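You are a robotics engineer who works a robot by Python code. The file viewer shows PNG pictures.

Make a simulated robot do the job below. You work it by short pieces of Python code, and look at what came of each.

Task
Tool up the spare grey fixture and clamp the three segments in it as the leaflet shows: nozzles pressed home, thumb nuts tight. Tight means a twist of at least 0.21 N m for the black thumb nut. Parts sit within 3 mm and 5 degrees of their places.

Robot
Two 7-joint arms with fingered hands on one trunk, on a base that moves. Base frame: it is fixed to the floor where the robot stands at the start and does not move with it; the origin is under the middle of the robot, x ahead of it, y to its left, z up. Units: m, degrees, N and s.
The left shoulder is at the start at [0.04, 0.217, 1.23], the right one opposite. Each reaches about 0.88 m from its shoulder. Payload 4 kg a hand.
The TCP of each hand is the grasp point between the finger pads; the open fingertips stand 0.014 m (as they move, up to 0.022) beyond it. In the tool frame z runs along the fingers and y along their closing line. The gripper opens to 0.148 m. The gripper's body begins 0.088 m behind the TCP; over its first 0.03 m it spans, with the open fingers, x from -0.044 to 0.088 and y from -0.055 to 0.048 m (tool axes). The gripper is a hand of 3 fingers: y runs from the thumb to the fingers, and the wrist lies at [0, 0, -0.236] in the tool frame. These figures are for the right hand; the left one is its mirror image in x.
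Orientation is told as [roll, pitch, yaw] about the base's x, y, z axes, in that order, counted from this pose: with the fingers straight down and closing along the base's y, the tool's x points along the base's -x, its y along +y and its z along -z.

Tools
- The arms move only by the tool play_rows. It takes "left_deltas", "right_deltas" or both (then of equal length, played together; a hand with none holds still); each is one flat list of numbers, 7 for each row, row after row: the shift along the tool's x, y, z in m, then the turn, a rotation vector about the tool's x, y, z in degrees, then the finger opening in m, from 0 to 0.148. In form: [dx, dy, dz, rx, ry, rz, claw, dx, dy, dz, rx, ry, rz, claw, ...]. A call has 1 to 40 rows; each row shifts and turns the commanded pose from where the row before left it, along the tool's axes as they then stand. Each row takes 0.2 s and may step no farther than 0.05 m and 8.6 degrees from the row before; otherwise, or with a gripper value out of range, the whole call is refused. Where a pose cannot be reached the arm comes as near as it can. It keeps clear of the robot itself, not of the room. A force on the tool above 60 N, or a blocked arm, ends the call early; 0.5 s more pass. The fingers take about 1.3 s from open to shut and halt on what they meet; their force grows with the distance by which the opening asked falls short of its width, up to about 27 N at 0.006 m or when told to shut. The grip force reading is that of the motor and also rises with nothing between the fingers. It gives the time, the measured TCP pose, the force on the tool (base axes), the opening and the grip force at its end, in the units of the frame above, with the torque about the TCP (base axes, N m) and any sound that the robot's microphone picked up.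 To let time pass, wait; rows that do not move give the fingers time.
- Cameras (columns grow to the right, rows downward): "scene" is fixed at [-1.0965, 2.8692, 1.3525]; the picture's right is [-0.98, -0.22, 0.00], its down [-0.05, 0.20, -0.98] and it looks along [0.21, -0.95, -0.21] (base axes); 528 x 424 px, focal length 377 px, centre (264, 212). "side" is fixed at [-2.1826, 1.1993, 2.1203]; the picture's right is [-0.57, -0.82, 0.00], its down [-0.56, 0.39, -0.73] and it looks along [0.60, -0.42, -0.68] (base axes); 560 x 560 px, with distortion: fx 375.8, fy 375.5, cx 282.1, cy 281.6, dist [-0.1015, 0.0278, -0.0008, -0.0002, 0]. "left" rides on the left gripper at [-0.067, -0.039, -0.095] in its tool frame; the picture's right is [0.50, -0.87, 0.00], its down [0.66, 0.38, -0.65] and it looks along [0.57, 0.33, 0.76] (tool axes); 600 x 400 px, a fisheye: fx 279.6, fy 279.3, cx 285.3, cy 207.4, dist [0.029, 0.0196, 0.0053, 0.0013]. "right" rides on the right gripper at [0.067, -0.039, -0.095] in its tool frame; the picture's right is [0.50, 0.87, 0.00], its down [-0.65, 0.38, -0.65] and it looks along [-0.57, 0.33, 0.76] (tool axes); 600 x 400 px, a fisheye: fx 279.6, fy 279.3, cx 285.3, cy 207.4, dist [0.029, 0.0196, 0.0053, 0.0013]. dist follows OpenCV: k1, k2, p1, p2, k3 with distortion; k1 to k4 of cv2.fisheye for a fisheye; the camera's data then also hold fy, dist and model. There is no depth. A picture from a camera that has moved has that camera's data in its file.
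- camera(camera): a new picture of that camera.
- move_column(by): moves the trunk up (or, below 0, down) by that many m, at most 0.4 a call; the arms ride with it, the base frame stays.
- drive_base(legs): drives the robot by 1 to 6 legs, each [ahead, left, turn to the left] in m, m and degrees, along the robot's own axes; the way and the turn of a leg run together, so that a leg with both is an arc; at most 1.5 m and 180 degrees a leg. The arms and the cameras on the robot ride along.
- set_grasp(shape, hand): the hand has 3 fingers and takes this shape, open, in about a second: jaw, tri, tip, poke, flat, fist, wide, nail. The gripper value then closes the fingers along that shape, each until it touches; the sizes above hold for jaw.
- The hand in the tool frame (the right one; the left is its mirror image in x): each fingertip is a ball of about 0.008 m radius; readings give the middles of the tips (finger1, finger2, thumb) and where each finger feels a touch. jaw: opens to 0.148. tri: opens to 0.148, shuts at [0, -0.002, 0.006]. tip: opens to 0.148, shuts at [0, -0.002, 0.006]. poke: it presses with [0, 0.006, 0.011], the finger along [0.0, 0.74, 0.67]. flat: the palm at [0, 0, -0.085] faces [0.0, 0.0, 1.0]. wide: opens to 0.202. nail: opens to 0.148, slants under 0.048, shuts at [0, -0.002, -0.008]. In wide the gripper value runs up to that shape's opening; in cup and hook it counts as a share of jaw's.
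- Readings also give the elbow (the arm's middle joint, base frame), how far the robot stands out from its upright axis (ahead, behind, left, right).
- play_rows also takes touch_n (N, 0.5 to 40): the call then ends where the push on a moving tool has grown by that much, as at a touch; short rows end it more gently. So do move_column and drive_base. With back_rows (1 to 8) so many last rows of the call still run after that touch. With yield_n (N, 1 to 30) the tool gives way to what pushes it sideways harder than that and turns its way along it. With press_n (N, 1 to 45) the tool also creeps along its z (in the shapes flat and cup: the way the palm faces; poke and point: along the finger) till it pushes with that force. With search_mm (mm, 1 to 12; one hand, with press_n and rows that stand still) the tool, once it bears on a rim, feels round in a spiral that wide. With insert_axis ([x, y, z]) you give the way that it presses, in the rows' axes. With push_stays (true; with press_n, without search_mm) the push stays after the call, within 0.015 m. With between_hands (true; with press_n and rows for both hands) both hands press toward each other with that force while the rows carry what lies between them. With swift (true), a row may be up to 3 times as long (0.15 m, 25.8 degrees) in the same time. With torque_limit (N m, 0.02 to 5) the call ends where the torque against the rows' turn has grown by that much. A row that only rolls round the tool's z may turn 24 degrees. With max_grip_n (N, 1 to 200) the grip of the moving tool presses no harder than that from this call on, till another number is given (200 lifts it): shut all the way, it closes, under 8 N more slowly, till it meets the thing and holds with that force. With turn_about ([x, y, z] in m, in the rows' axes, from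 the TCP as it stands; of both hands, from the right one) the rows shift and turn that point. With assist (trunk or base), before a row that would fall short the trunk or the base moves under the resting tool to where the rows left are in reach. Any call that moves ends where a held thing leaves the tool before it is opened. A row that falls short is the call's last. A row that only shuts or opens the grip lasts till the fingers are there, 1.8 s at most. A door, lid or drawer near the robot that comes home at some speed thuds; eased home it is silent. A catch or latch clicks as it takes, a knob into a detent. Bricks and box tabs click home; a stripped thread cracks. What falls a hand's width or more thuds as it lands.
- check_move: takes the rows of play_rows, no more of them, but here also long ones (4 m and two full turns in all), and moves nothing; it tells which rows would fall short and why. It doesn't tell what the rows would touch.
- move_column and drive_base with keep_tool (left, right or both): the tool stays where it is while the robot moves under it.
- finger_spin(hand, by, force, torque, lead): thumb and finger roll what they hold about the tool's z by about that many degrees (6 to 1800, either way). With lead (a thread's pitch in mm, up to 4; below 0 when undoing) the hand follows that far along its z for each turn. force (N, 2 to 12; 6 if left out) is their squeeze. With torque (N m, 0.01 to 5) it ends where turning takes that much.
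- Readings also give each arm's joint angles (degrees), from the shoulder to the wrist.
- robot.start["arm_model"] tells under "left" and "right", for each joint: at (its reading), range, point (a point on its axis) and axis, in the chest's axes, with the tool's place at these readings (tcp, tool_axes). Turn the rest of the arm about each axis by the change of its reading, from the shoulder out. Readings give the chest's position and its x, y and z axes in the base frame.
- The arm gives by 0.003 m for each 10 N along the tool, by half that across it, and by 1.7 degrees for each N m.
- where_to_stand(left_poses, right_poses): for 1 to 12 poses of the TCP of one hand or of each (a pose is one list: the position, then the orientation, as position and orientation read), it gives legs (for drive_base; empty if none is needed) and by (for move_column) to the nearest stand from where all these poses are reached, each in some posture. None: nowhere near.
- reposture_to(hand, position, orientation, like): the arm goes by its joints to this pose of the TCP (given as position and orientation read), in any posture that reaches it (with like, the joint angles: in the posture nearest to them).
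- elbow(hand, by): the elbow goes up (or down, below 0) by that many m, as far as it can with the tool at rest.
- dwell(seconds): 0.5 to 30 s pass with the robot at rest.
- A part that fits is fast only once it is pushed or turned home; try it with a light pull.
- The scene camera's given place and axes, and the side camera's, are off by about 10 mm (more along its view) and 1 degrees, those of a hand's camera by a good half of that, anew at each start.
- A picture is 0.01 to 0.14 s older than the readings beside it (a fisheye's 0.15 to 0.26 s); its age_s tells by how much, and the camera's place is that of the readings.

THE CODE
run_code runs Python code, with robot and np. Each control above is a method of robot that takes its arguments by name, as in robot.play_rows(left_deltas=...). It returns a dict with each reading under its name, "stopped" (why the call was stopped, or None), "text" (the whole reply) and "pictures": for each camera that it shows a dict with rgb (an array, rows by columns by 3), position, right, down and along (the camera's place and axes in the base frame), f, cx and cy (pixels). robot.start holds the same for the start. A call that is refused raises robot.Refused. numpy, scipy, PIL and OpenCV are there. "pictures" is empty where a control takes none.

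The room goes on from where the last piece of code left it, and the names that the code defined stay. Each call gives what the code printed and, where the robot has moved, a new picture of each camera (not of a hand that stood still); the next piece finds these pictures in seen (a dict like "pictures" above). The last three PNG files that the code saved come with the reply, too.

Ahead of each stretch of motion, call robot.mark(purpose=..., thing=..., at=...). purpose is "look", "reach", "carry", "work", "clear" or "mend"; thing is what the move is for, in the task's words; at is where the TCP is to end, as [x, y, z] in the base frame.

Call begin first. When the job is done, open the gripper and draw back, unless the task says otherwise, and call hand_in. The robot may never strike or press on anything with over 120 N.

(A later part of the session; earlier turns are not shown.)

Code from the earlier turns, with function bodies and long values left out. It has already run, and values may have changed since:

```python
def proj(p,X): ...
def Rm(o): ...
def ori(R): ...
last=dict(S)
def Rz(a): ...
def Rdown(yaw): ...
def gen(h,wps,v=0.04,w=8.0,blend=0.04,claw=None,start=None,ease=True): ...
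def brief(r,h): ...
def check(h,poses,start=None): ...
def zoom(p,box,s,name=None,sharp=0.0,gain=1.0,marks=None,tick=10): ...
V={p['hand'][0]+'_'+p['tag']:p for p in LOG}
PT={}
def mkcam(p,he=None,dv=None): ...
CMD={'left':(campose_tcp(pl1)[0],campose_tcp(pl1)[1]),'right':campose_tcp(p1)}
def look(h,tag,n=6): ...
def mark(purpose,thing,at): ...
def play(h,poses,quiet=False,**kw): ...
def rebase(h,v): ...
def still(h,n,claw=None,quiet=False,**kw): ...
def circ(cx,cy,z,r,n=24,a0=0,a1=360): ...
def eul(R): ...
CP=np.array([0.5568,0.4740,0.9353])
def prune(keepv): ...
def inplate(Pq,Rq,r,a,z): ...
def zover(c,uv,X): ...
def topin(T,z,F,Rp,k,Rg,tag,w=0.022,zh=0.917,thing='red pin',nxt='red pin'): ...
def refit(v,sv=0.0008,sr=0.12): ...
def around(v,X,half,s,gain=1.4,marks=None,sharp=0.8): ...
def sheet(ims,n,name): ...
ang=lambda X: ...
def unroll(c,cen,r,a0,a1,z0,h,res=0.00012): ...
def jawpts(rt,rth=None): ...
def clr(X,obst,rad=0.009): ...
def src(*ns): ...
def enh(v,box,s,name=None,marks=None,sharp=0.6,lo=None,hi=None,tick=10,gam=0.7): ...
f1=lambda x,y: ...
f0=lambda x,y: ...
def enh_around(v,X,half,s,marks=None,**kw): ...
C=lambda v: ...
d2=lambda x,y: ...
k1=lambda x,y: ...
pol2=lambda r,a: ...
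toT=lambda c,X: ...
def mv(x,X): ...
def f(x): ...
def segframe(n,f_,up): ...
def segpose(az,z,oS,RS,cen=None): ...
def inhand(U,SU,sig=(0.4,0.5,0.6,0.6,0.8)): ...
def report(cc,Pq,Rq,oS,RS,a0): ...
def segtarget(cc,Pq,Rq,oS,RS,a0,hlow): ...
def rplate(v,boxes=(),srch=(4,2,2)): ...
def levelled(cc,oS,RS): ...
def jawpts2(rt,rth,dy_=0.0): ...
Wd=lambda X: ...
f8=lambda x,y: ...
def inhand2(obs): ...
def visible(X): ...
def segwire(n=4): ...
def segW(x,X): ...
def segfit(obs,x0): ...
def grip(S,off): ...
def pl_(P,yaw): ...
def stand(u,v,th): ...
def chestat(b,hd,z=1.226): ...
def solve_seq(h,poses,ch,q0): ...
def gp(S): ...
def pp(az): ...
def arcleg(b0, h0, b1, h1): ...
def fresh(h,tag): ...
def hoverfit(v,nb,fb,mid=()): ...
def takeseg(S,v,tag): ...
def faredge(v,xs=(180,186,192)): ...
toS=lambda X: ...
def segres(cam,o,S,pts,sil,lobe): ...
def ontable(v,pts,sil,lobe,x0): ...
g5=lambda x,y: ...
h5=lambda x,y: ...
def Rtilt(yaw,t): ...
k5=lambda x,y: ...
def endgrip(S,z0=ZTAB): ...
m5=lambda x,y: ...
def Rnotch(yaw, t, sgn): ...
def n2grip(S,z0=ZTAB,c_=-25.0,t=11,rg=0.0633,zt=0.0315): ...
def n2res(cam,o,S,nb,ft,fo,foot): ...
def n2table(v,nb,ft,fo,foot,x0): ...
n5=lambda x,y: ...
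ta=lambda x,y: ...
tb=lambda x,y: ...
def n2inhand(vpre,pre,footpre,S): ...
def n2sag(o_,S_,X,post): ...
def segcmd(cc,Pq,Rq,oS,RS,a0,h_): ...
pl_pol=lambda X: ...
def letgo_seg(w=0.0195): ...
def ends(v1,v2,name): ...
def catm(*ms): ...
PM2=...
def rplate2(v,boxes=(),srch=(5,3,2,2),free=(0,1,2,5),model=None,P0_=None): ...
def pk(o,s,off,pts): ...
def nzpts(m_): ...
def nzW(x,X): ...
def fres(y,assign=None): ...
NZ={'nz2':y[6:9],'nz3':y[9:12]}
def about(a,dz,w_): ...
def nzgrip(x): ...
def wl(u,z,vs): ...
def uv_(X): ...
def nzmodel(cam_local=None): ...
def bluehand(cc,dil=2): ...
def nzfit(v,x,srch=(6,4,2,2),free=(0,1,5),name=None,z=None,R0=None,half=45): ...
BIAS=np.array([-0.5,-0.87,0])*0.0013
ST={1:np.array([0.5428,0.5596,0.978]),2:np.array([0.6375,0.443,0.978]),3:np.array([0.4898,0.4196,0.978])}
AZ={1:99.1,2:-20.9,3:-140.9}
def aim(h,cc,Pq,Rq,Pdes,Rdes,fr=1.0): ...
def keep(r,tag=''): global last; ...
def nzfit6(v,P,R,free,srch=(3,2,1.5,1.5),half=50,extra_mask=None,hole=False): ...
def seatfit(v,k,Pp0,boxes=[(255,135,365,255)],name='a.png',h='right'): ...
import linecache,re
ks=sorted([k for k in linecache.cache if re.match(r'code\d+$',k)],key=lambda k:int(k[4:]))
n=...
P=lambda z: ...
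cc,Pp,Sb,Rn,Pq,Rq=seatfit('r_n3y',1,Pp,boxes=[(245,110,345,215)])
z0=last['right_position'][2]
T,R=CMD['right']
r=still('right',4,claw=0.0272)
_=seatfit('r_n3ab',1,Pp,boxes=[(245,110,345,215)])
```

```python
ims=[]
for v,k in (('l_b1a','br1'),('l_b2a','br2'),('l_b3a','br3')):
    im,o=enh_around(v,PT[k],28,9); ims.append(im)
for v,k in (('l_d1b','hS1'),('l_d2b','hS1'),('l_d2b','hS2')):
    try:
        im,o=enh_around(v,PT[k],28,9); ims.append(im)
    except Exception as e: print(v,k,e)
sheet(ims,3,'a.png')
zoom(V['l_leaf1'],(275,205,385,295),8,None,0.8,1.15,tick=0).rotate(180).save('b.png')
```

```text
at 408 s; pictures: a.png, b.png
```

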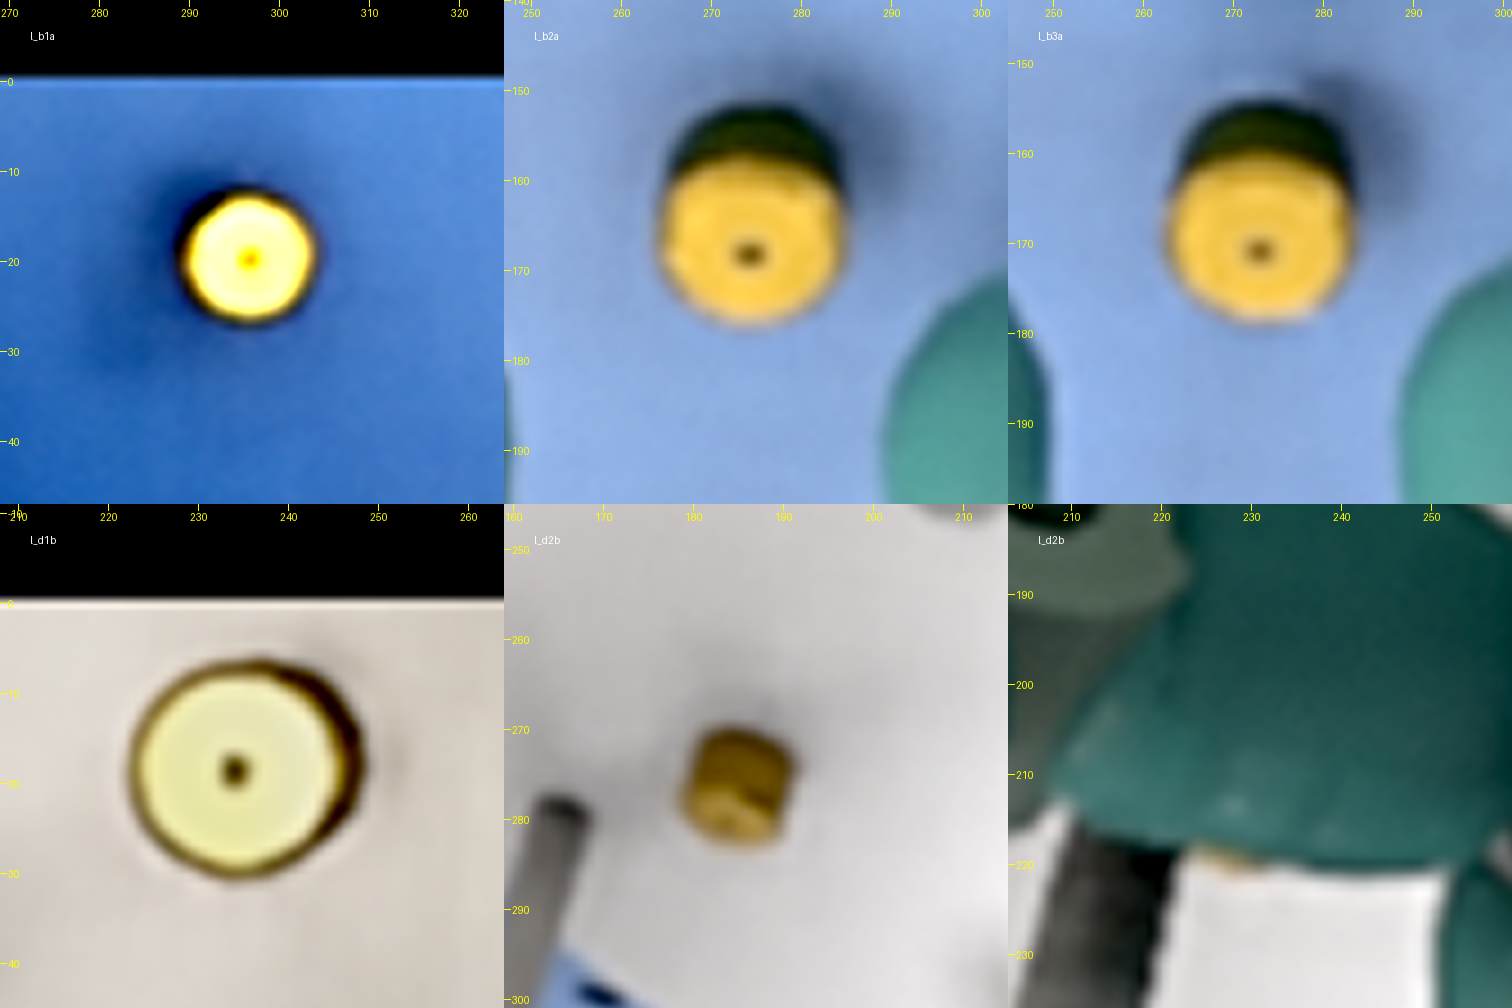

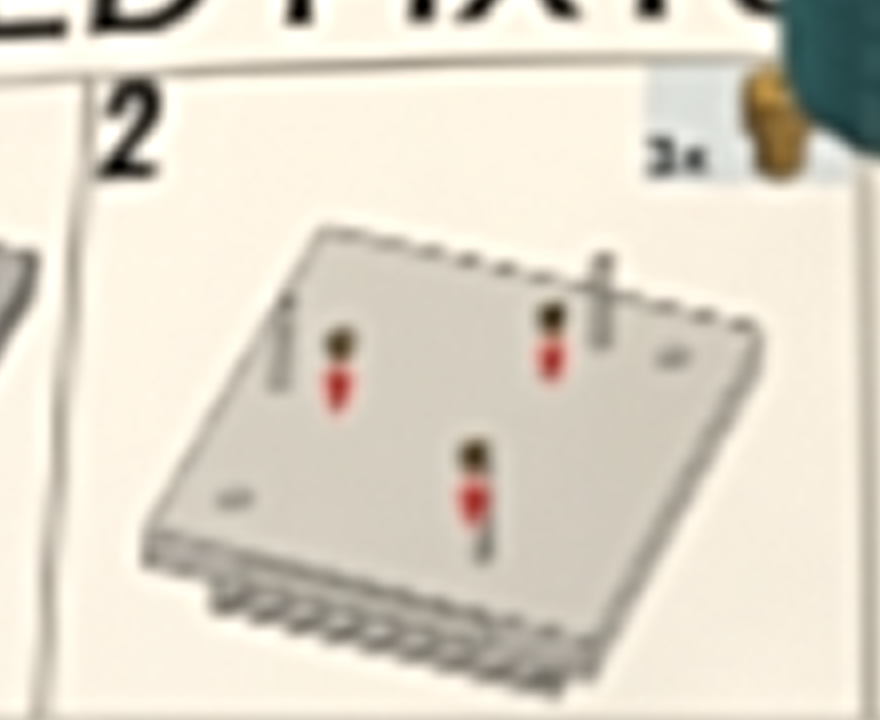

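```python
cc=_[0]; T=cc['T'].copy(); R=cc['RT']
CMD['right']=(T,Rm(last['right_orientation'])); R=CMD['right'][1]
G,Rg=nzgrip(NZ['nz2']); G=G+Rg@(BIAS+[0,-0.002,0])
Gh=G+[-0.003,-0.003,0.032]
mark('clear','blue clamp',T+[0,0,0.03])
ps=gen('right',[(T+[0,0,0.05],Rdown(189),0.034),(np.array([0.72,0.41,1.025]),Rdown(203),0.042),(Gh+[0,0,0.04],Rg,0.042),(Gh,Rg,0.042)],v=0.04,blend=[0.025,0.08,0.04],start=CMD['right'])
ps=[(T+[0,0,0.005],R,0.031)]+[(a,b,0.031 if i<2 else 0.042) for i,(a,b,c_) in enumerate(ps)]
for p in ps: print(np.round(p[0],4),np.round(ori(p[1]),1),p[2])
_c=check('right',ps+[(G,Rg,0.042)],start=CMD['right'])
```

```text
[0.5415 0.5607 0.9781] [  -1.1    0.6 -171.1] 0.031
[0.5415 0.5607 0.9924] [  -0.7    0.4 -171.1] 0.031
[0.5548 0.5495 1.0225] [   0.    0. -170.] 0.031
[0.5843 0.5246 1.0235] [   0.     0.  -167.6] 0.042
[0.6138 0.4997 1.0238] [   0.     0.  -165.3] 0.042
[0.6433 0.4747 1.0242] [   0.    0. -163.] 0.042
[0.6729 0.4498 1.0241] [   0.     0.  -160.7] 0.042
[0.7026 0.4253 1.0212] [   0.     0.  -158.4] 0.042
[0.7324 0.4015 1.015 ] [   0.     0.  -156.3] 0.042
[0.7619 0.3784 1.0055] [   0.     0.  -154.6] 0.042
[0.791  0.3562 0.9931] [   0.     0.  -152.9] 0.042
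[0.82   0.3343 0.98  ] [   0.     0.  -151.2] 0.042
[0.849  0.3123 0.967 ] [   0.     0.  -149.5] 0.042
[0.8778 0.2905 0.9532] [   0.     0.  -147.7] 0.042
[0.8964 0.2765 0.925 ] [   0.     0.  -146.7] 0.042
[0.8964 0.2765 0.9057] [   0.     0.  -146.7] 0.042
every row is in reach
right fingertips at the last pose, as now bent (base frame): [[0.917, 0.275, 0.848], [0.892, 0.258, 0.847], [0.891, 0.29, 0.848]]
at 408 s; pictures: scene, side
```

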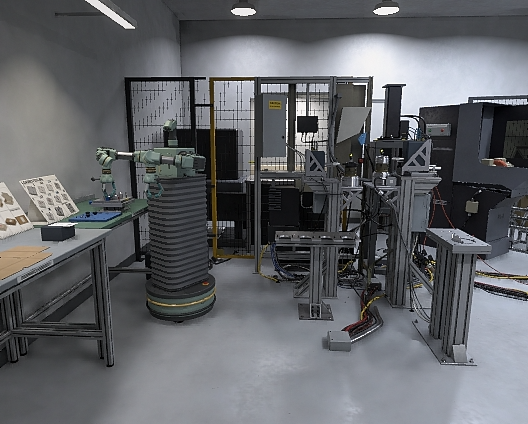

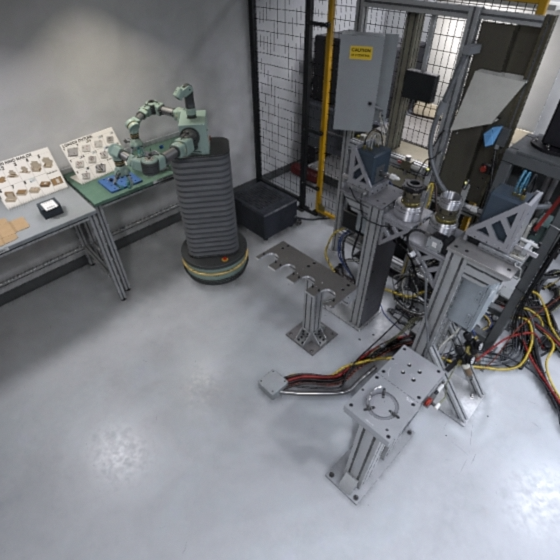

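```python
mark('clear','blue clamp',T+[0,0,0.04])
r=play('right',[(T+[0,0,0.027],R,0.031),(T+[0,0,0.045],R,0.031),(T+[0,0,0.058],R,0.031)])
fresh('right','n3ac')
cc,Pp,Sb,Rn,Pq,Rq=seatfit('r_n3ac',1,Pp,boxes=[(255,90,335,175)])
rebase('right','r_n3ac'); CMD['right']=(CMD['right'][0],Rm(last['right_orientation']))
_c=check('right',[(CMD['right'][0]+[0,0,0.01],CMD['right'][1],0.031)],start=CMD['right']); print(CMD['right'][0])
```

```text
t=409.6 right pos=[0.5423, 0.5582, 1.0046] ori=[-0.1, 0.1, -171.1] F=[0.8, -0.2, 0.7] T=[0.03, -0.04, 0.0] w=0.0308 g=0.1 | stopped: None | J [101.4, 41.0, -100.9, 111.8, -114.8, 100.8, 3.0] 
   right joints allow a turn about the tool's z of: [200.0, -180.0]
 look n3ac cam-cmd mm [  2.64  -1.12 -28.18] deg [-1.18  0.13  0.04] | read-cmd [  0.66  -2.68 -26.36] [-1.07  0.34 -0.01]
plate [ 0.5 -0.9  0.6] [0.   0.   9.04] (86, 125, 0.26)
 on plate [ 0.9 -0.3  0. ] [0.   0.   1.38] (221, 276, 0.25)
 free [0.5 0.1 1.3] [-0.57  0.07  1.05] (222, 274, 0.19) in tool [-0.1  1.1 67.9]
every row is in reach
right fingertips at the last pose, as now bent (base frame): [[0.565, 0.551, 1.009], [0.525, 0.544, 1.009], [0.54, 0.581, 1.01]]
[0.5432 0.5588 1.0038]
at 410 s; pictures: scene, right, side, a.png
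```

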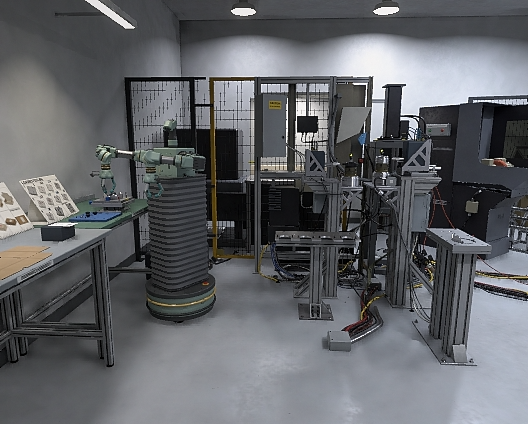

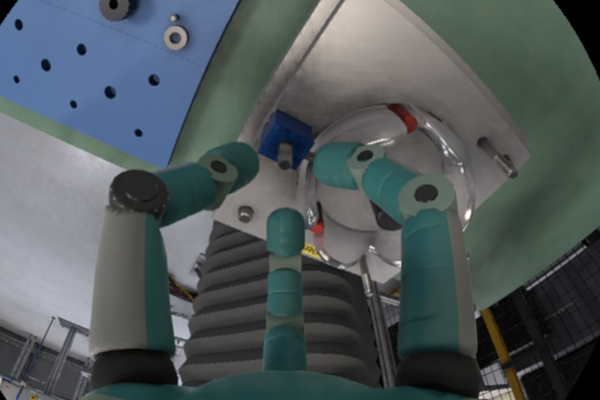

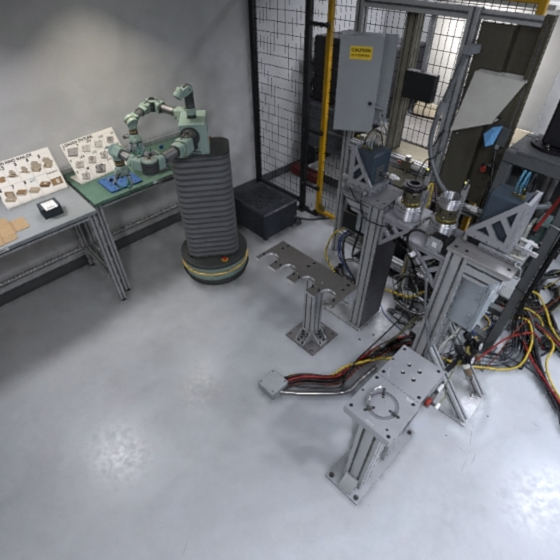

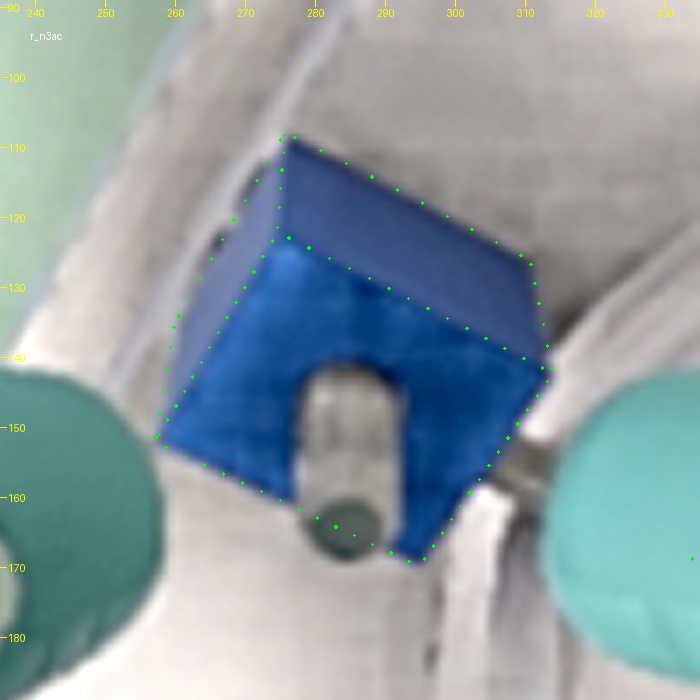

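```python
T,R=CMD['right']
G,Rg=nzgrip(NZ['nz2']); G=G+Rg@(BIAS+[0,-0.002,0])
Gh=G+[-0.003,-0.003,0.032]
mark('reach','blue clamp',G)
ps=gen('right',[(T+[0.02,-0.017,0.02],Rdown(190)),(np.array([0.72,0.41,1.025]),Rdown(203)),(Gh+[0,0,0.04],Rg),(Gh,Rg)],v=0.04,blend=[0.025,0.08,0.04],start=CMD['right'])
ps=[(a,b,0.042) for a,b,_ in ps]
r=play('right',ps)
fresh('right','n2a')
cc,Pq,Rq,im=nzfit('r_n2a',NZ['nz2'],name='a.png',half=50)
print('in tool',np.round(cc['RT'].T@(Pq-cc['T'])*1000,1),eul(cc['RT'].T@Rq))
```

```text
t=414.2 right pos=[0.897, 0.2767, 0.9079] ori=[0.1, 0.2, -146.7] F=[-0.5, -0.3, -0.1] T=[-0.01, 0.0, -0.01] w=0.0437 g=0.1 | stopped: None | J [101.3, 86.0, -116.0, 82.9, -113.9, 89.4, -89.8] 
   right joints allow a turn about the tool's z of: [260.0, -80.0]
 look n2a cam-cmd mm [1.11 0.16 0.13] deg [ 0.02 -0.24  0.06] | read-cmd [0.53 0.25 2.3 ] [ 0.03 -0.22 -0.  ]
nz [0.9017 0.2752 0.8497] [  0.     0.   -57.03] (84, 114, 0.39)
in tool [ 3.1  3.7 56.7] [179.79  -0.11  90.37]
at 415 s; pictures: scene, right, side, a.png
```

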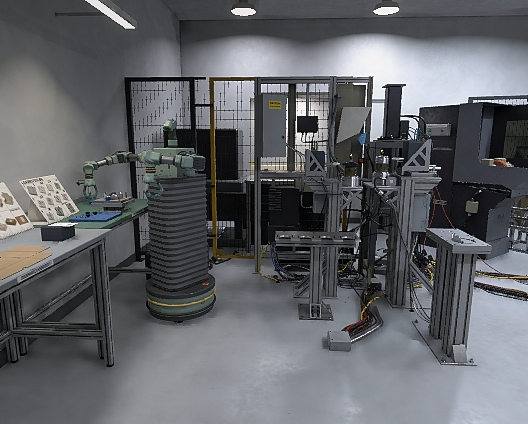

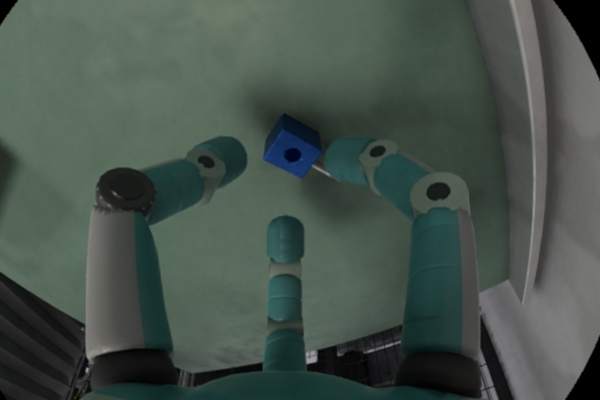

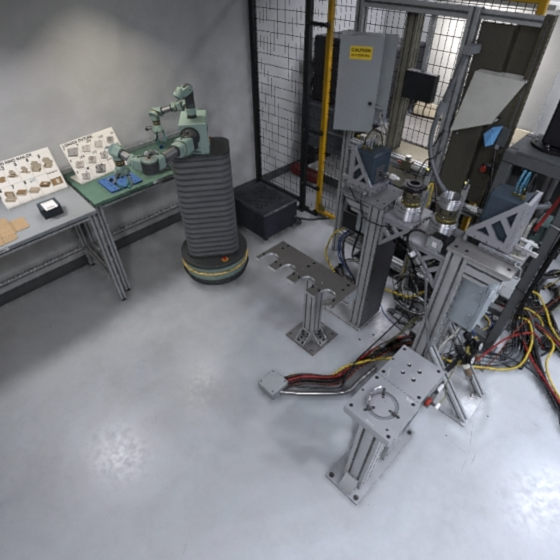

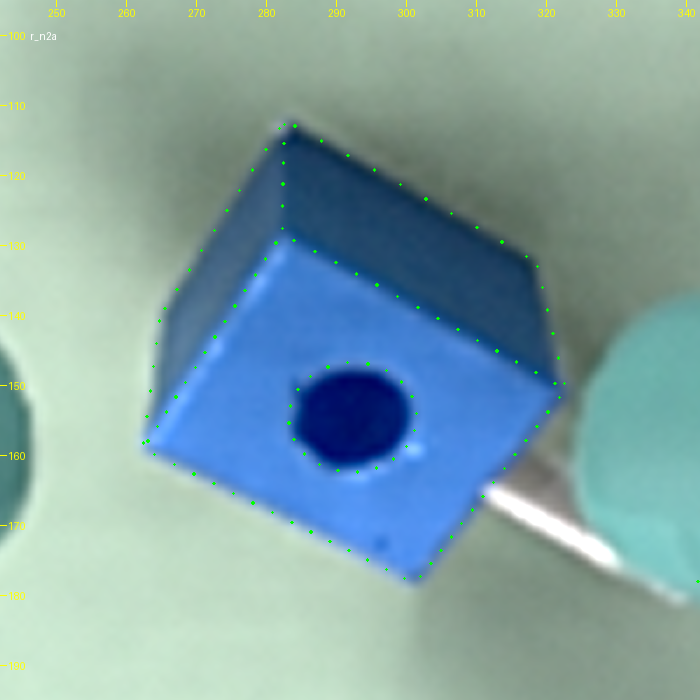

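```python
def downgrip(cc,Pq,Rq,tgt=(0.0009,0.0070,0.0244),w=0.042):
    T,R=CMD['right']; yaw=eul(Rq)[2]-90; Rt=Rdown(yaw)
    Tn=Pq-Rt@np.array(tgt); Gc=T+Tn-cc['T']; Rc_=Rt@cc['RT'].T@R
    ps=gen('right',[(Gc+[0,0,0.018],Rc_),(Gc,Rc_)],v=0.009,blend=0.008,start=CMD['right'])
    mark('reach','blue clamp',Tn)
    r=play('right',[(a,b,w) for a,b,_ in ps])
    assert abs(r['right_wrist_force'][2])<3
    r=still('right',1,claw=0.0,max_grip_n=12); print(r['right_fingertips'])
    return r
r=downgrip(cc,Pq,Rq)
fresh('right','n2b')
cc,Pq,Rq,q,im=nzfit6('r_n2b',Pq,Rq,(0,1,5),srch=(6,4,2,1.5),hole=True)
cc,Pq2,Rq2,q,im=nzfit6('r_n2b',Pq,Rq,(0,1,3,4,5),hole=True); im.save('a.png')
hole_t=cc['RT'].T@(Pq2-cc['T']); Rb_t=cc['RT'].T@Rq2
print('in tool',np.round(hole_t*1000,1),eul(Rb_t),q)
Rh=Rz(AZ[2]+180)@Rb_t.T; Rh=Rdown(ori(Rh)[2]); Th=ST[2]+[0,0,0.038]-Rh@hole_t
P0c,R0c=CMD['right']; y0=ori(R0c)[2]%360; y1=ori(Rh)[2]
ps=gen('right',[(P0c+[0,0,0.05],Rdown(y0-15)),(np.array([0.79,0.345,1.03]),Rdown(y0*0.45+y1*0.55)),(Th,Rh)],v=0.04,w=8.4,blend=[0.04,0.08],start=CMD['right'])
ps=[(P0c+[0,0,0.006],R0c,0.0)]+[(a,b,0.0) for a,b,_ in ps]
for p in ps: print(np.round(p[0],4),np.round(ori(p[1]),1))
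_c=check('right',ps+[(Th-[0,0,0.08],Rh,0.0)],start=CMD['right'])
```

```text
t=416.0 right pos=[0.8967, 0.2811, 0.8765] ori=[0.0, -0.3, -147.1] F=[-0.6, 0.7, 0.1] T=[0.01, 0.02, -0.02] w=0.0437 g=0.0 | stopped: None | J [96.3, 83.1, -118.4, 79.7, -108.0, 81.0, -87.1] 
   right joints allow a turn about the tool's z of: [260.0, -80.0]
t=418.1 right pos=[0.8964, 0.2813, 0.8766] ori=[-0.1, -0.3, -147.1] F=[0.2, 0.3, 0.7] T=[-0.01, 0.02, -0.02] w=0.0172 g=12.3 | stopped: None | J [96.3, 83.1, -118.4, 79.8, -108.0, 81.0, -87.1] 
   right_mean force: [-0.19, 0.01, 0.0] 
   right_touch: [[0.0123, 0.0081, 0.0053], [-0.01, 0.0074, 0.0048], [-0.0002, -0.0052, 0.0043]] 
   right joints allow a turn about the tool's z of: [260.0, -80.0]
[[0.017, 0.009, 0.0047], [-0.017, 0.0083, 0.0052], [0.0006, -0.0101, 0.0049]]
 look n2b cam-cmd mm [1.82 1.37 0.98] deg [-0.09  0.02 -0.1 ] | read-cmd [-0.31  0.85  3.19] [-0.06  0.08 -0.04]
in tool [ 1.   9.4 24.9] [-177.94   -1.26   88.56] (101, 191, 0.57)
[0.8967 0.2804 0.8794] [  -0.1   -0.2 -147.1]
[0.8967 0.2804 0.8869] [  -0.1   -0.2 -151.1]
[0.8943 0.2819 0.9138] [  -0.    -0.  -159.2]
[0.8853 0.2874 0.932 ] [   0.     0.  -167.2]
[0.8748 0.2937 0.9452] [   0.     0.  -175.3]
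[0.8617 0.3017 0.9584] [  0.    0.  176.6]
[0.8484 0.3097 0.9717] [  0.    0.  168.5]
[0.8351 0.3178 0.9847] [  0.    0.  160.5]
[0.8213 0.3262 0.9964] [  0.    0.  152.4]
[0.8071 0.3351 1.0066] [  0.    0.  144.3]
[0.7924 0.3444 1.0152] [  0.    0.  136.3]
[0.7768 0.3543 1.0225] [  0.    0.  128.2]
[0.7605 0.3649 1.0283] [  0.    0.  120.1]
[0.7436 0.3759 1.0324] [  0.    0.  112.1]
[0.7262 0.3874 1.0348] [  0.   0. 104.]
[0.7085 0.3992 1.0362] [ 0.   0.  95.9]
[0.6908 0.411  1.0375] [ 0.   0.  87.8]
[0.6731 0.4227 1.0389] [ 0.   0.  79.8]
[0.6554 0.4345 1.0402] [ 0.   0.  71.7]
[0.6466 0.4404 1.0409] [ 0.   0.  67.7]
every row is in reach
right fingertips at the last pose, as now bent (base frame): [[0.632, 0.428, 0.957], [0.645, 0.458, 0.957], [0.656, 0.436, 0.957]]
at 419 s; pictures: scene, right, side, a.png
```

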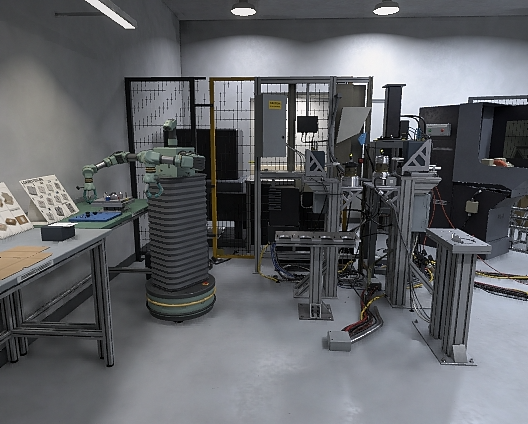

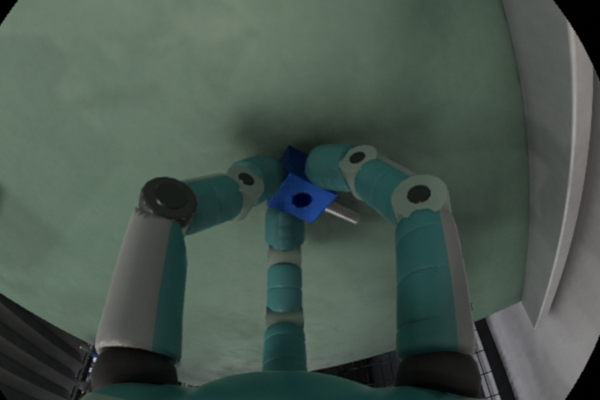

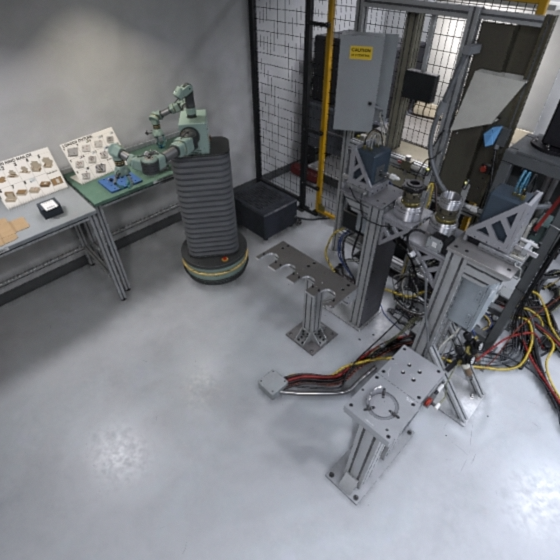

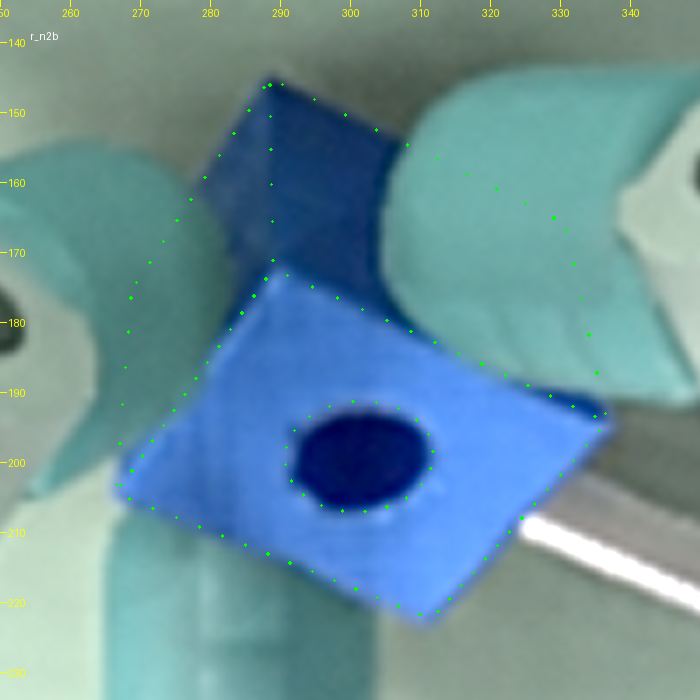

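```python
mark('carry','blue clamp',Th-[0,0,0.08])
r=play('right',ps)
fresh('right','n2c')
def hoverclamp(v,k,hole_t,Rb_t,Pp0):
    c5=mkcam(V[v])
    cc,Pq,Rq,q,im=nzfit6(v,c5['T']+c5['RT']@hole_t,c5['RT']@Rb_t,(0,1,3,4,5),hole=True)
    print('in tool',np.round(cc['RT'].T@(Pq-cc['T'])*1000,1),eul(cc['RT'].T@Rq),q)
    c_,Pp,Rp=rplate2(v,boxes=[(255,135,365,235)],P0_=Pp0,srch=(6,4,3,2,2))
    a={1:90,2:330,3:210}[k]; Sb=Pp+Rp@np.r_[pol2(0.0867,a),0]; Rn=Rp@Rz(a+180)
    print('block-stud',np.round(Rn.T@(Pq-Sb)*1000,1),eul(Rn.T@Rq))
    im2,o=enh_around(v,Sb+[0,0,0.025],30,700/60,marks=np.r_[circ(*Sb,0.0045,16)[0],circ(*(Sb+[0,0,0.0427]),0.003,12)[0]])
    sheet([im,im2],2,'a.png')
    zoom(V[v],(100,0,600,330),2.4,'b.png',0.5,1.3,marks=proj(c_,PM2[0]@Rp.T+Pp))
    return cc,Pq,Rq,Pp,Sb,Rn
cc,Pq,Rq,Pp,Sb,Rn=hoverclamp('r_n2c',2,hole_t,Rb_t,CP)
```

```text
t=423.3 right pos=[0.6444, 0.4413, 1.0424] ori=[-0.1, 0.3, 67.7] F=[0.1, 0.3, -0.2] T=[-0.02, 0.03, 0.0] w=0.0169 g=11.8 | stopped: None | J [107.6, 65.6, -99.1, 120.2, -117.3, 113.0, 103.1] 
   right_touch: [[0.0117, 0.0097, 0.0047], [-0.0097, 0.0092, 0.0053], [-0.0002, -0.0039, 0.0054]] 
   right joints allow a turn about the tool's z of: [70.0, -280.0]
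 look n2c cam-cmd mm [ 0.52 -0.51  2.16] deg [-0.29  0.16  0.04] | read-cmd [-0.46  0.49  3.82] [-0.32  0.02  0.04]
in tool [ 0.5  9.4 24.9] [-179.65   -3.8    90.24] (118, 193, 0.31)
plate [-0.4 -0.2 -0.1] [0.   0.   9.14] (65, 107, 0.31)
block-stud [-0.1 -0.5 82.6] [ 0.66  3.84 -1.66]
at 424 s; pictures: scene, right, side, a.png, b.png
```

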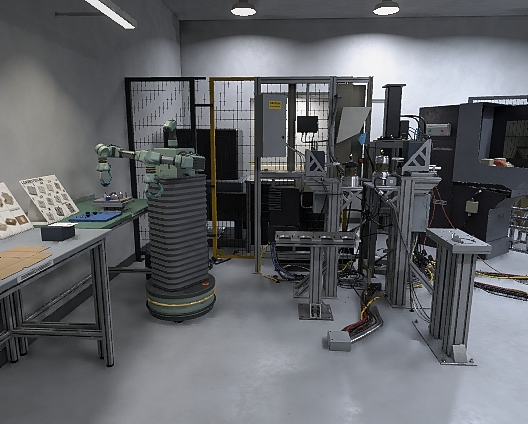

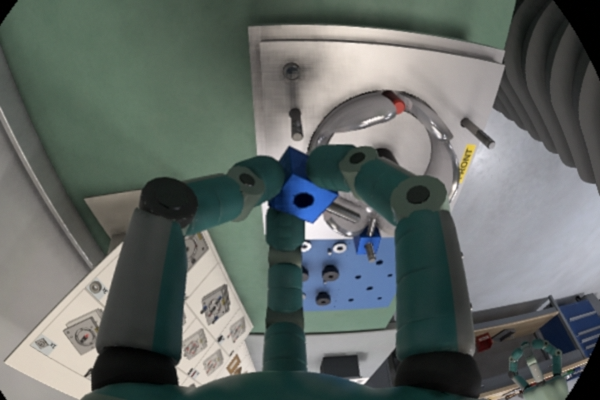

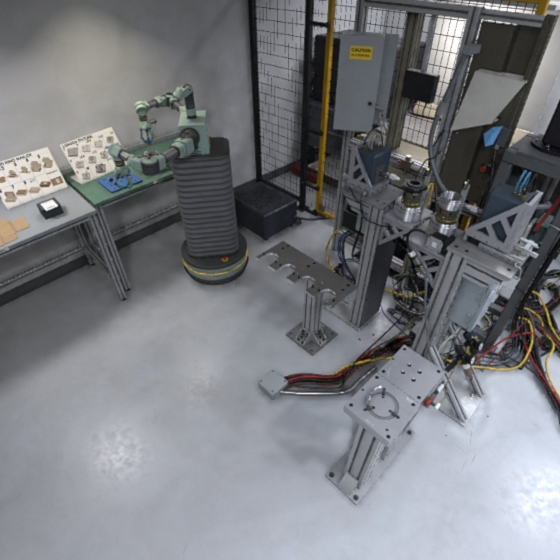

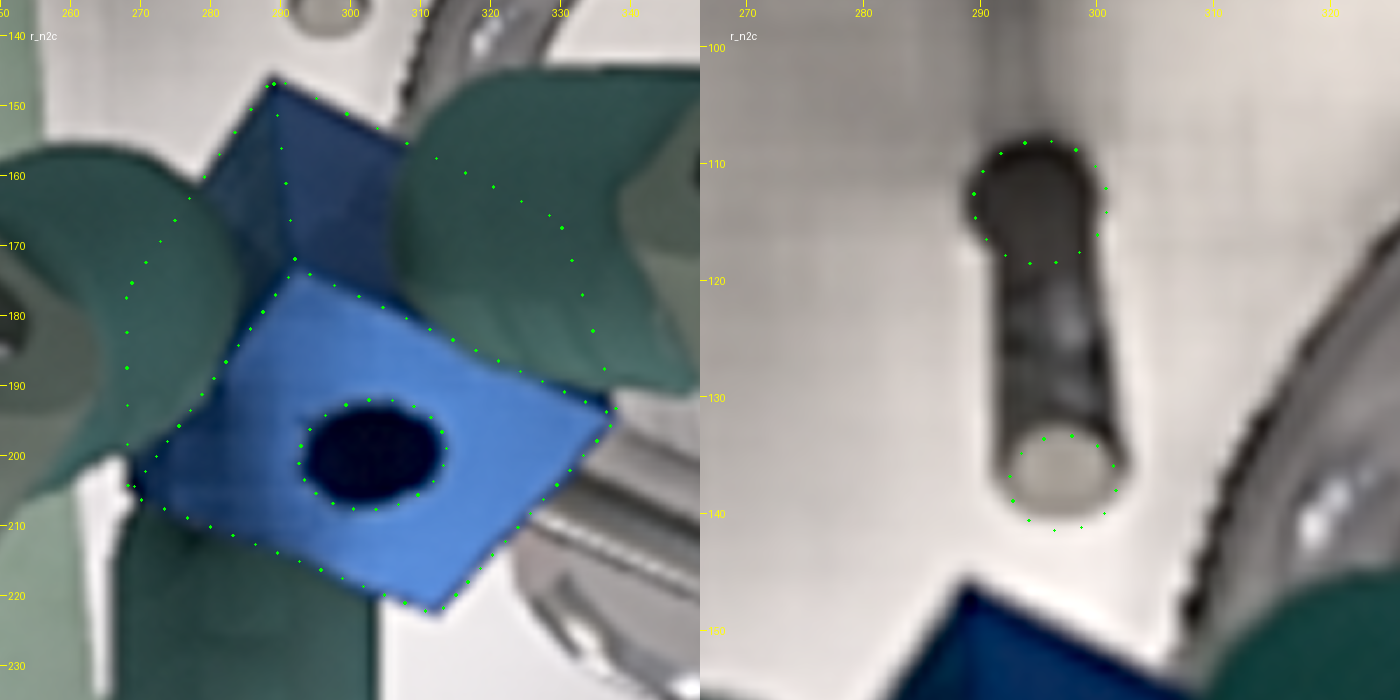

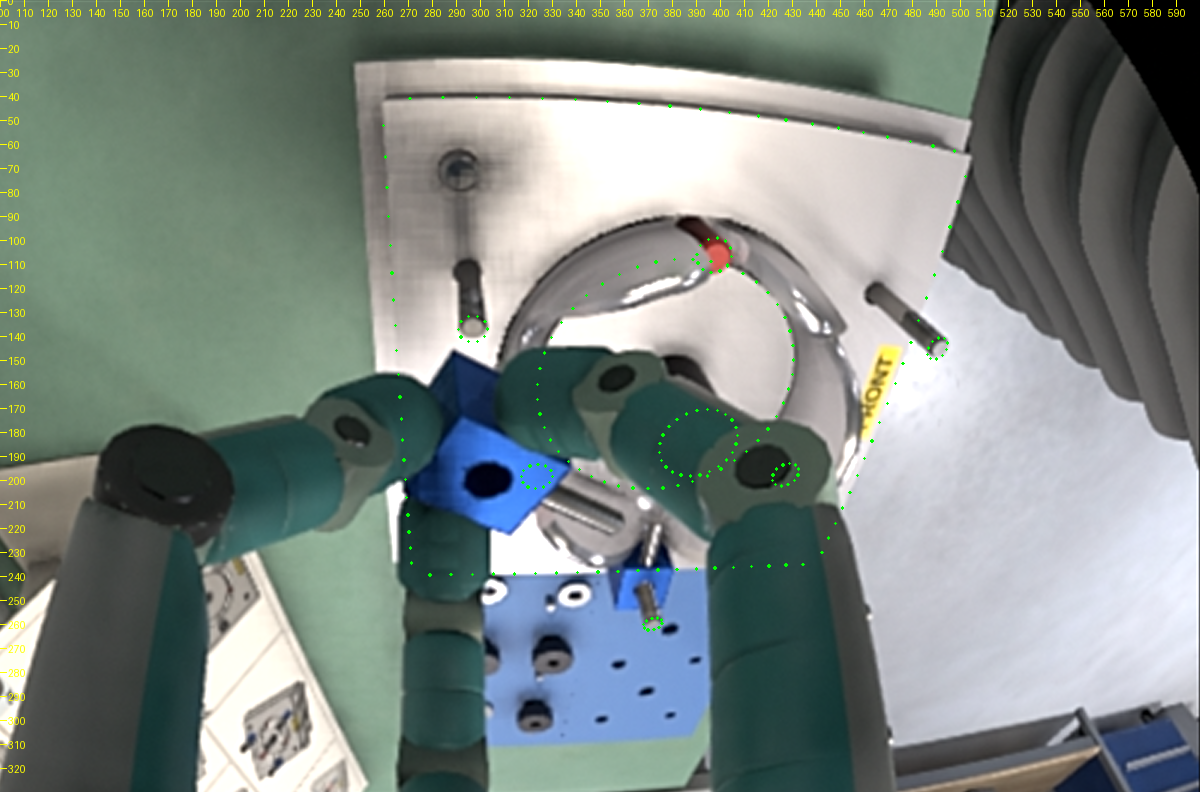

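```python
def setclamp(cc,Pq,Rq,Sb,Rn,dS=(0.0002,0.0002,0)):
    S=Sb+Rn@np.array(dS)
    T1,R1=aim('right',cc,Pq,Rq,S+[0,0,0.048],Rn,0.85); T2=T1-[0,0,0.050]
    mark('carry','blue clamp',T2)
    play('right',[(a,b,0.0) for a,b,_ in gen('right',[(T1+[0,0,0.012],R1),(T1,R1)],v=0.012,blend=0.01,start=CMD['right'])],quiet=True)
    z1=last['right_position'][2]
    r=play('right',[(T1+(T2-T1)*k/10,R1,0.0) for k in range(1,11)],touch_n=3)
    d=z1-r['right_position'][2]; print('sunk',d)
    CMD['right']=(T1-[0,0,min(d,0.05)],R1)
    return r
r=setclamp(cc,Pq,Rq,Sb,Rn)
fresh('right','n2d'); print(last['right_mean force'])
cc,Pp,Sb,Rn,Pq,Rq=seatfit('r_n2d',2,Pp)
```

```text
t=428.3 right pos=[0.6464, 0.4407, 0.9611] ori=[3.1, -0.6, 69.0] F=[0.6, 0.6, 2.6] T=[0.01, -0.06, 0.02] w=0.0162 g=11.8 | stopped: stopped in row 10 (right hand): the force on the tool changed by as much as was asked; the commanded pose now lies on the row's line, as far along as the tool got | J [93.6, 68.3, -99.2, 120.7, -120.1, 97.9, 106.8] 
   right_touch: [[0.0121, 0.0096, 0.0056], [-0.0106, 0.0083, 0.0053], [0.0006, -0.0038, 0.005]] 
   right joints allow a turn about the tool's z of: [70.0, -280.0] 
   stopped in row 10 (right hand): the force on the tool changed by as much as was asked; the commanded pose now lies on the row's line, as far along as the tool got
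sunk 0.046700000000000075
 look n2d cam-cmd mm [0.41 0.63 0.54] deg [-0.01 -0.07 -0.04] | read-cmd [-0.9   1.37  2.14] [-0.03 -0.16 -0.07]
[0.63, 0.48, 2.36]
plate [-1.3  0.7  0.9] [0.   0.   8.97] (71, 103, 0.2)
 on plate [-0.5  0.3  0. ] [0.   0.   1.48] (106, 142, 0.41)
 free [-1.1  0.9  0.7] [0.76 0.8  1.44] (107, 149, 0.29) in tool [ 0.9  9.4 24.1]
at 429 s; pictures: scene, right, side, a.png
```

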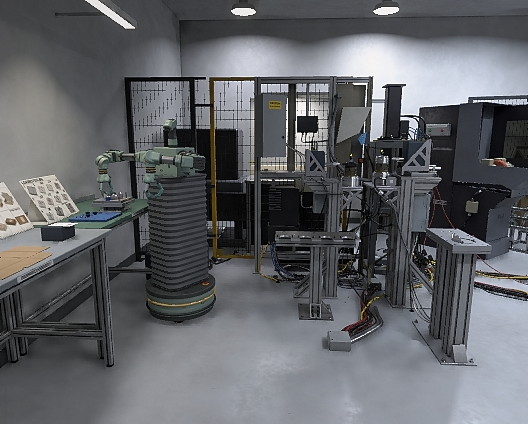

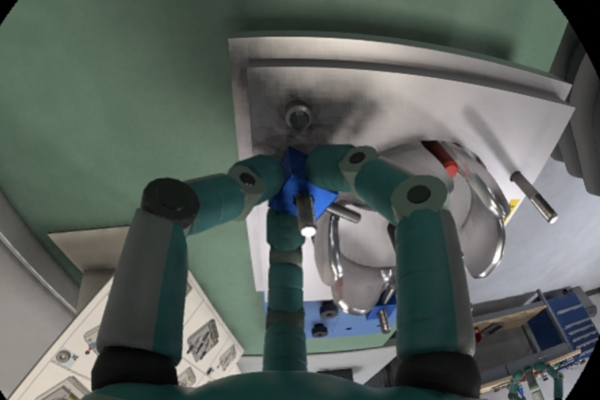

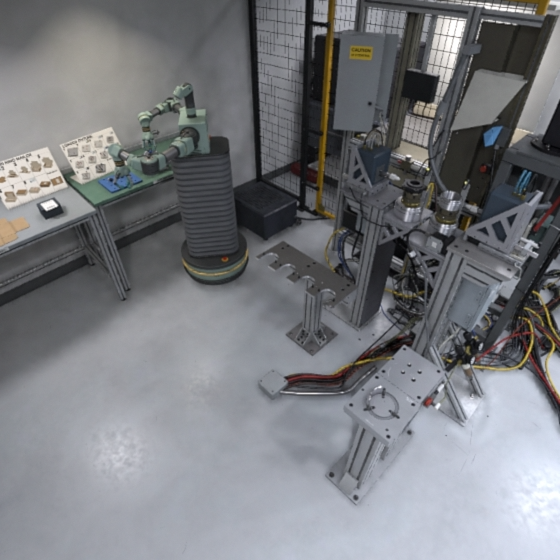

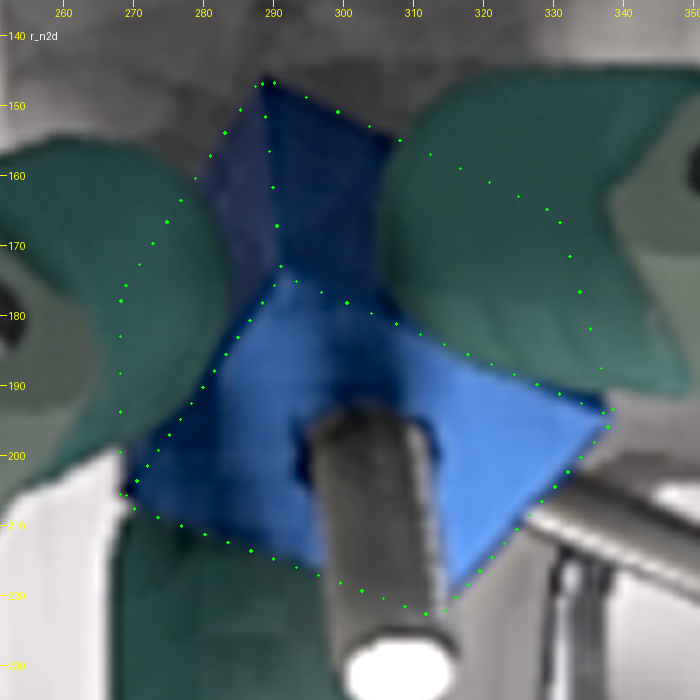

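```python
def letgo_clamp(Sb,zup=1.025):
    T,R=CMD['right']; Rv=Rdown(ori(R)[2]); fw=Rv@np.array([0,0.004,0])
    mark('clear','blue clamp',(T[0]+fw[0],T[1]+fw[1],zup))
    ps=[(T+[0,0,0.001],R,0.034),(T+[0,0,0.002],R,0.034),(T+fw*0.3+[0,0,0.010],R,0.034),(T+fw*0.7+[0,0,0.026],Rv,0.034),(np.r_[(T+fw)[:2],(T[2]+0.026+zup)/2+0.005],Rv,0.042),(np.r_[(T+fw)[:2],zup],Rv,0.042)]
    return ps
r=play('right',letgo_clamp(Sb))
fresh('right','n2e')
cc,Pp,Sb,Rn,Pq,Rq=seatfit('r_n2e',2,Pp,boxes=[(255,90,335,175)])
b=last['robot x, y, heading']; print(b)
print(arcleg(b[:2],b[2],(0.0946,0.2994),8.0))
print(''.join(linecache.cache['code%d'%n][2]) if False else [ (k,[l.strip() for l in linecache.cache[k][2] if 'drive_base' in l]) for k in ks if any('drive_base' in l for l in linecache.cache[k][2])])
```

```text
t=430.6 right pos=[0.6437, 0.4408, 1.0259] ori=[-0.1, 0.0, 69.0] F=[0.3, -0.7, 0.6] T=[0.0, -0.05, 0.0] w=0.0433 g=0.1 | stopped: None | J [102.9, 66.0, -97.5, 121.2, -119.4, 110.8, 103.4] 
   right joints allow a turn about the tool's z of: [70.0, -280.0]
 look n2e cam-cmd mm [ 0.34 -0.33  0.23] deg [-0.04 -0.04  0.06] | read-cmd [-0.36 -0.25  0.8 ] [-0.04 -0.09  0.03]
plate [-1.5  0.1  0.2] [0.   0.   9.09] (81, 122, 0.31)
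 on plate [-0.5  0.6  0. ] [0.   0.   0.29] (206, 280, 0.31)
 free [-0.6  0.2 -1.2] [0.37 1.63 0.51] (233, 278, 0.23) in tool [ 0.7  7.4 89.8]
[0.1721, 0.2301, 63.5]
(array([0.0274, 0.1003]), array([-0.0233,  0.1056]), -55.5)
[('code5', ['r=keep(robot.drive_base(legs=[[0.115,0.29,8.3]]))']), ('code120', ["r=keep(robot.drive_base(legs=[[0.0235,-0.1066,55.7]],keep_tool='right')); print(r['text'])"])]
at 431 s; pictures: scene, right, side, a.png
```

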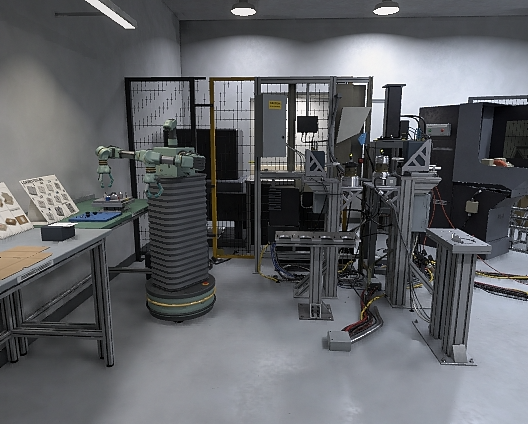

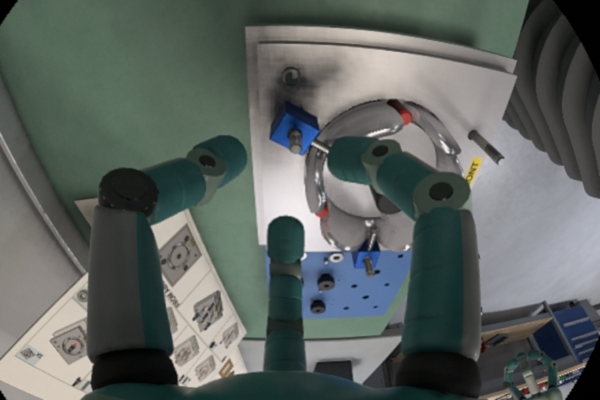

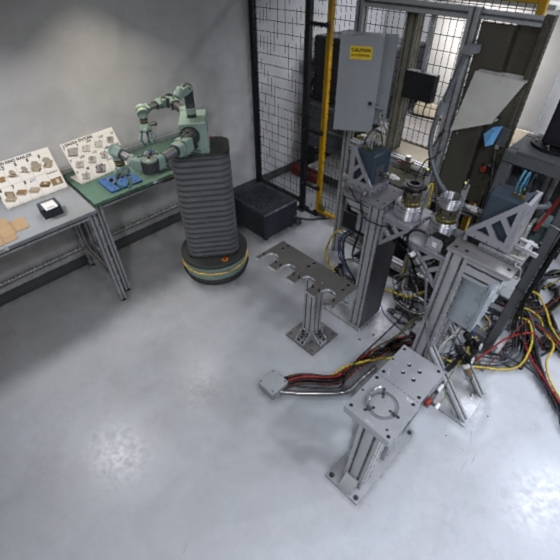

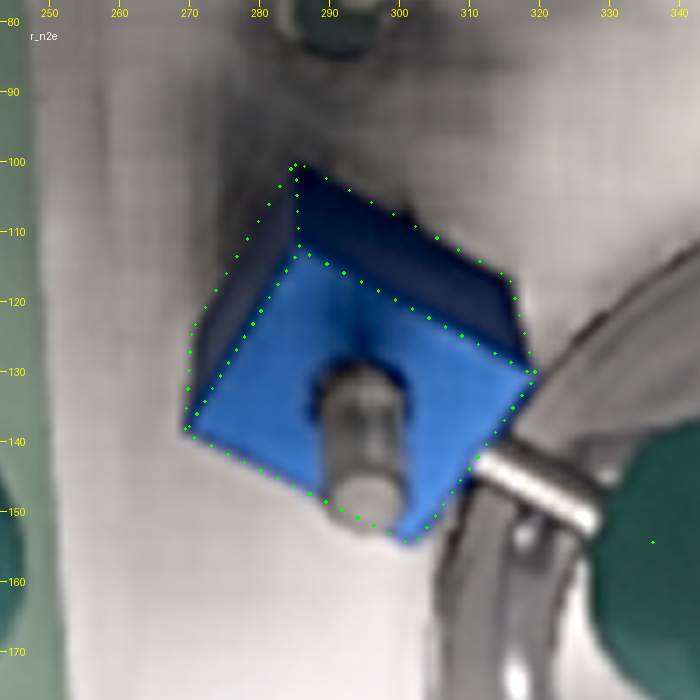

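```python
b0=np.array(last['robot x, y, heading'])
mark('reach','blue clamp',(0.483,0.118,0.874))
r=keep(robot.drive_base(legs=[[-0.0233,0.1056,-55.5]]))
b1=np.array(r['robot x, y, heading']); print(b1,r['stopped'])
dR=Rz(b1[2]-b0[2])
for h in CMD:
    P,R=CMD[h]; CMD[h]=(dR@(P-np.r_[b0[:2],0])+np.r_[b1[:2],0],dR@R); brief(r,h); print(CMD[h][0],ori(CMD[h][1]))
fresh('right','n1a'); look('left','t1')
cc,Pq,Rq,im=nzfit('r_n1a',np.array([0.4829,0.1202,93]),name='a.png',half=40,srch=(8,6,4,2,2))
```

```text
[0.0962 0.2971 8.    ] None
t=434.0 left pos=[0.5012, 0.6984, 1.0112] ori=[0.2, 0.1, 120.4] F=[-0.3, 0.0, 0.1] T=[-0.01, 0.0, -0.03] w=0.0290 g=0.0 | stopped: None | J [88.5, 61.0, -82.7, 107.8, -128.5, 117.8, 29.5]
[0.5016 0.6972 1.0101] [  0.   0. 120.]
t=434.0 right pos=[0.5384, 0.0288, 1.0265] ori=[0.0, 0.1, 13.7] F=[0.8, 0.2, -0.3] T=[0.01, 0.02, -0.01] w=0.0425 g=0.0 | stopped: None | J [102.8, 66.0, -97.5, 121.2, -119.4, 110.8, 103.5]
[0.5368 0.0279 1.025 ] [ 0.      0.     13.5719]
 look n1a cam-cmd mm [0.13 2.7  0.75] deg [-0.01  0.04  0.16] | read-cmd [-0.04  1.13  1.8 ] [-0.02  0.1   0.23]
 look t1 cam-cmd mm [-1.13  2.32  0.61] deg [-0.23  0.    0.47] | read-cmd [-2.89  1.72  1.  ] [-0.14  0.04  0.5 ]
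nz [0.4824 0.1192 0.8497] [  0.     0.   102.14] (74, 98, 0.32)
at 434 s; pictures: scene, right, left, side, a.png
```

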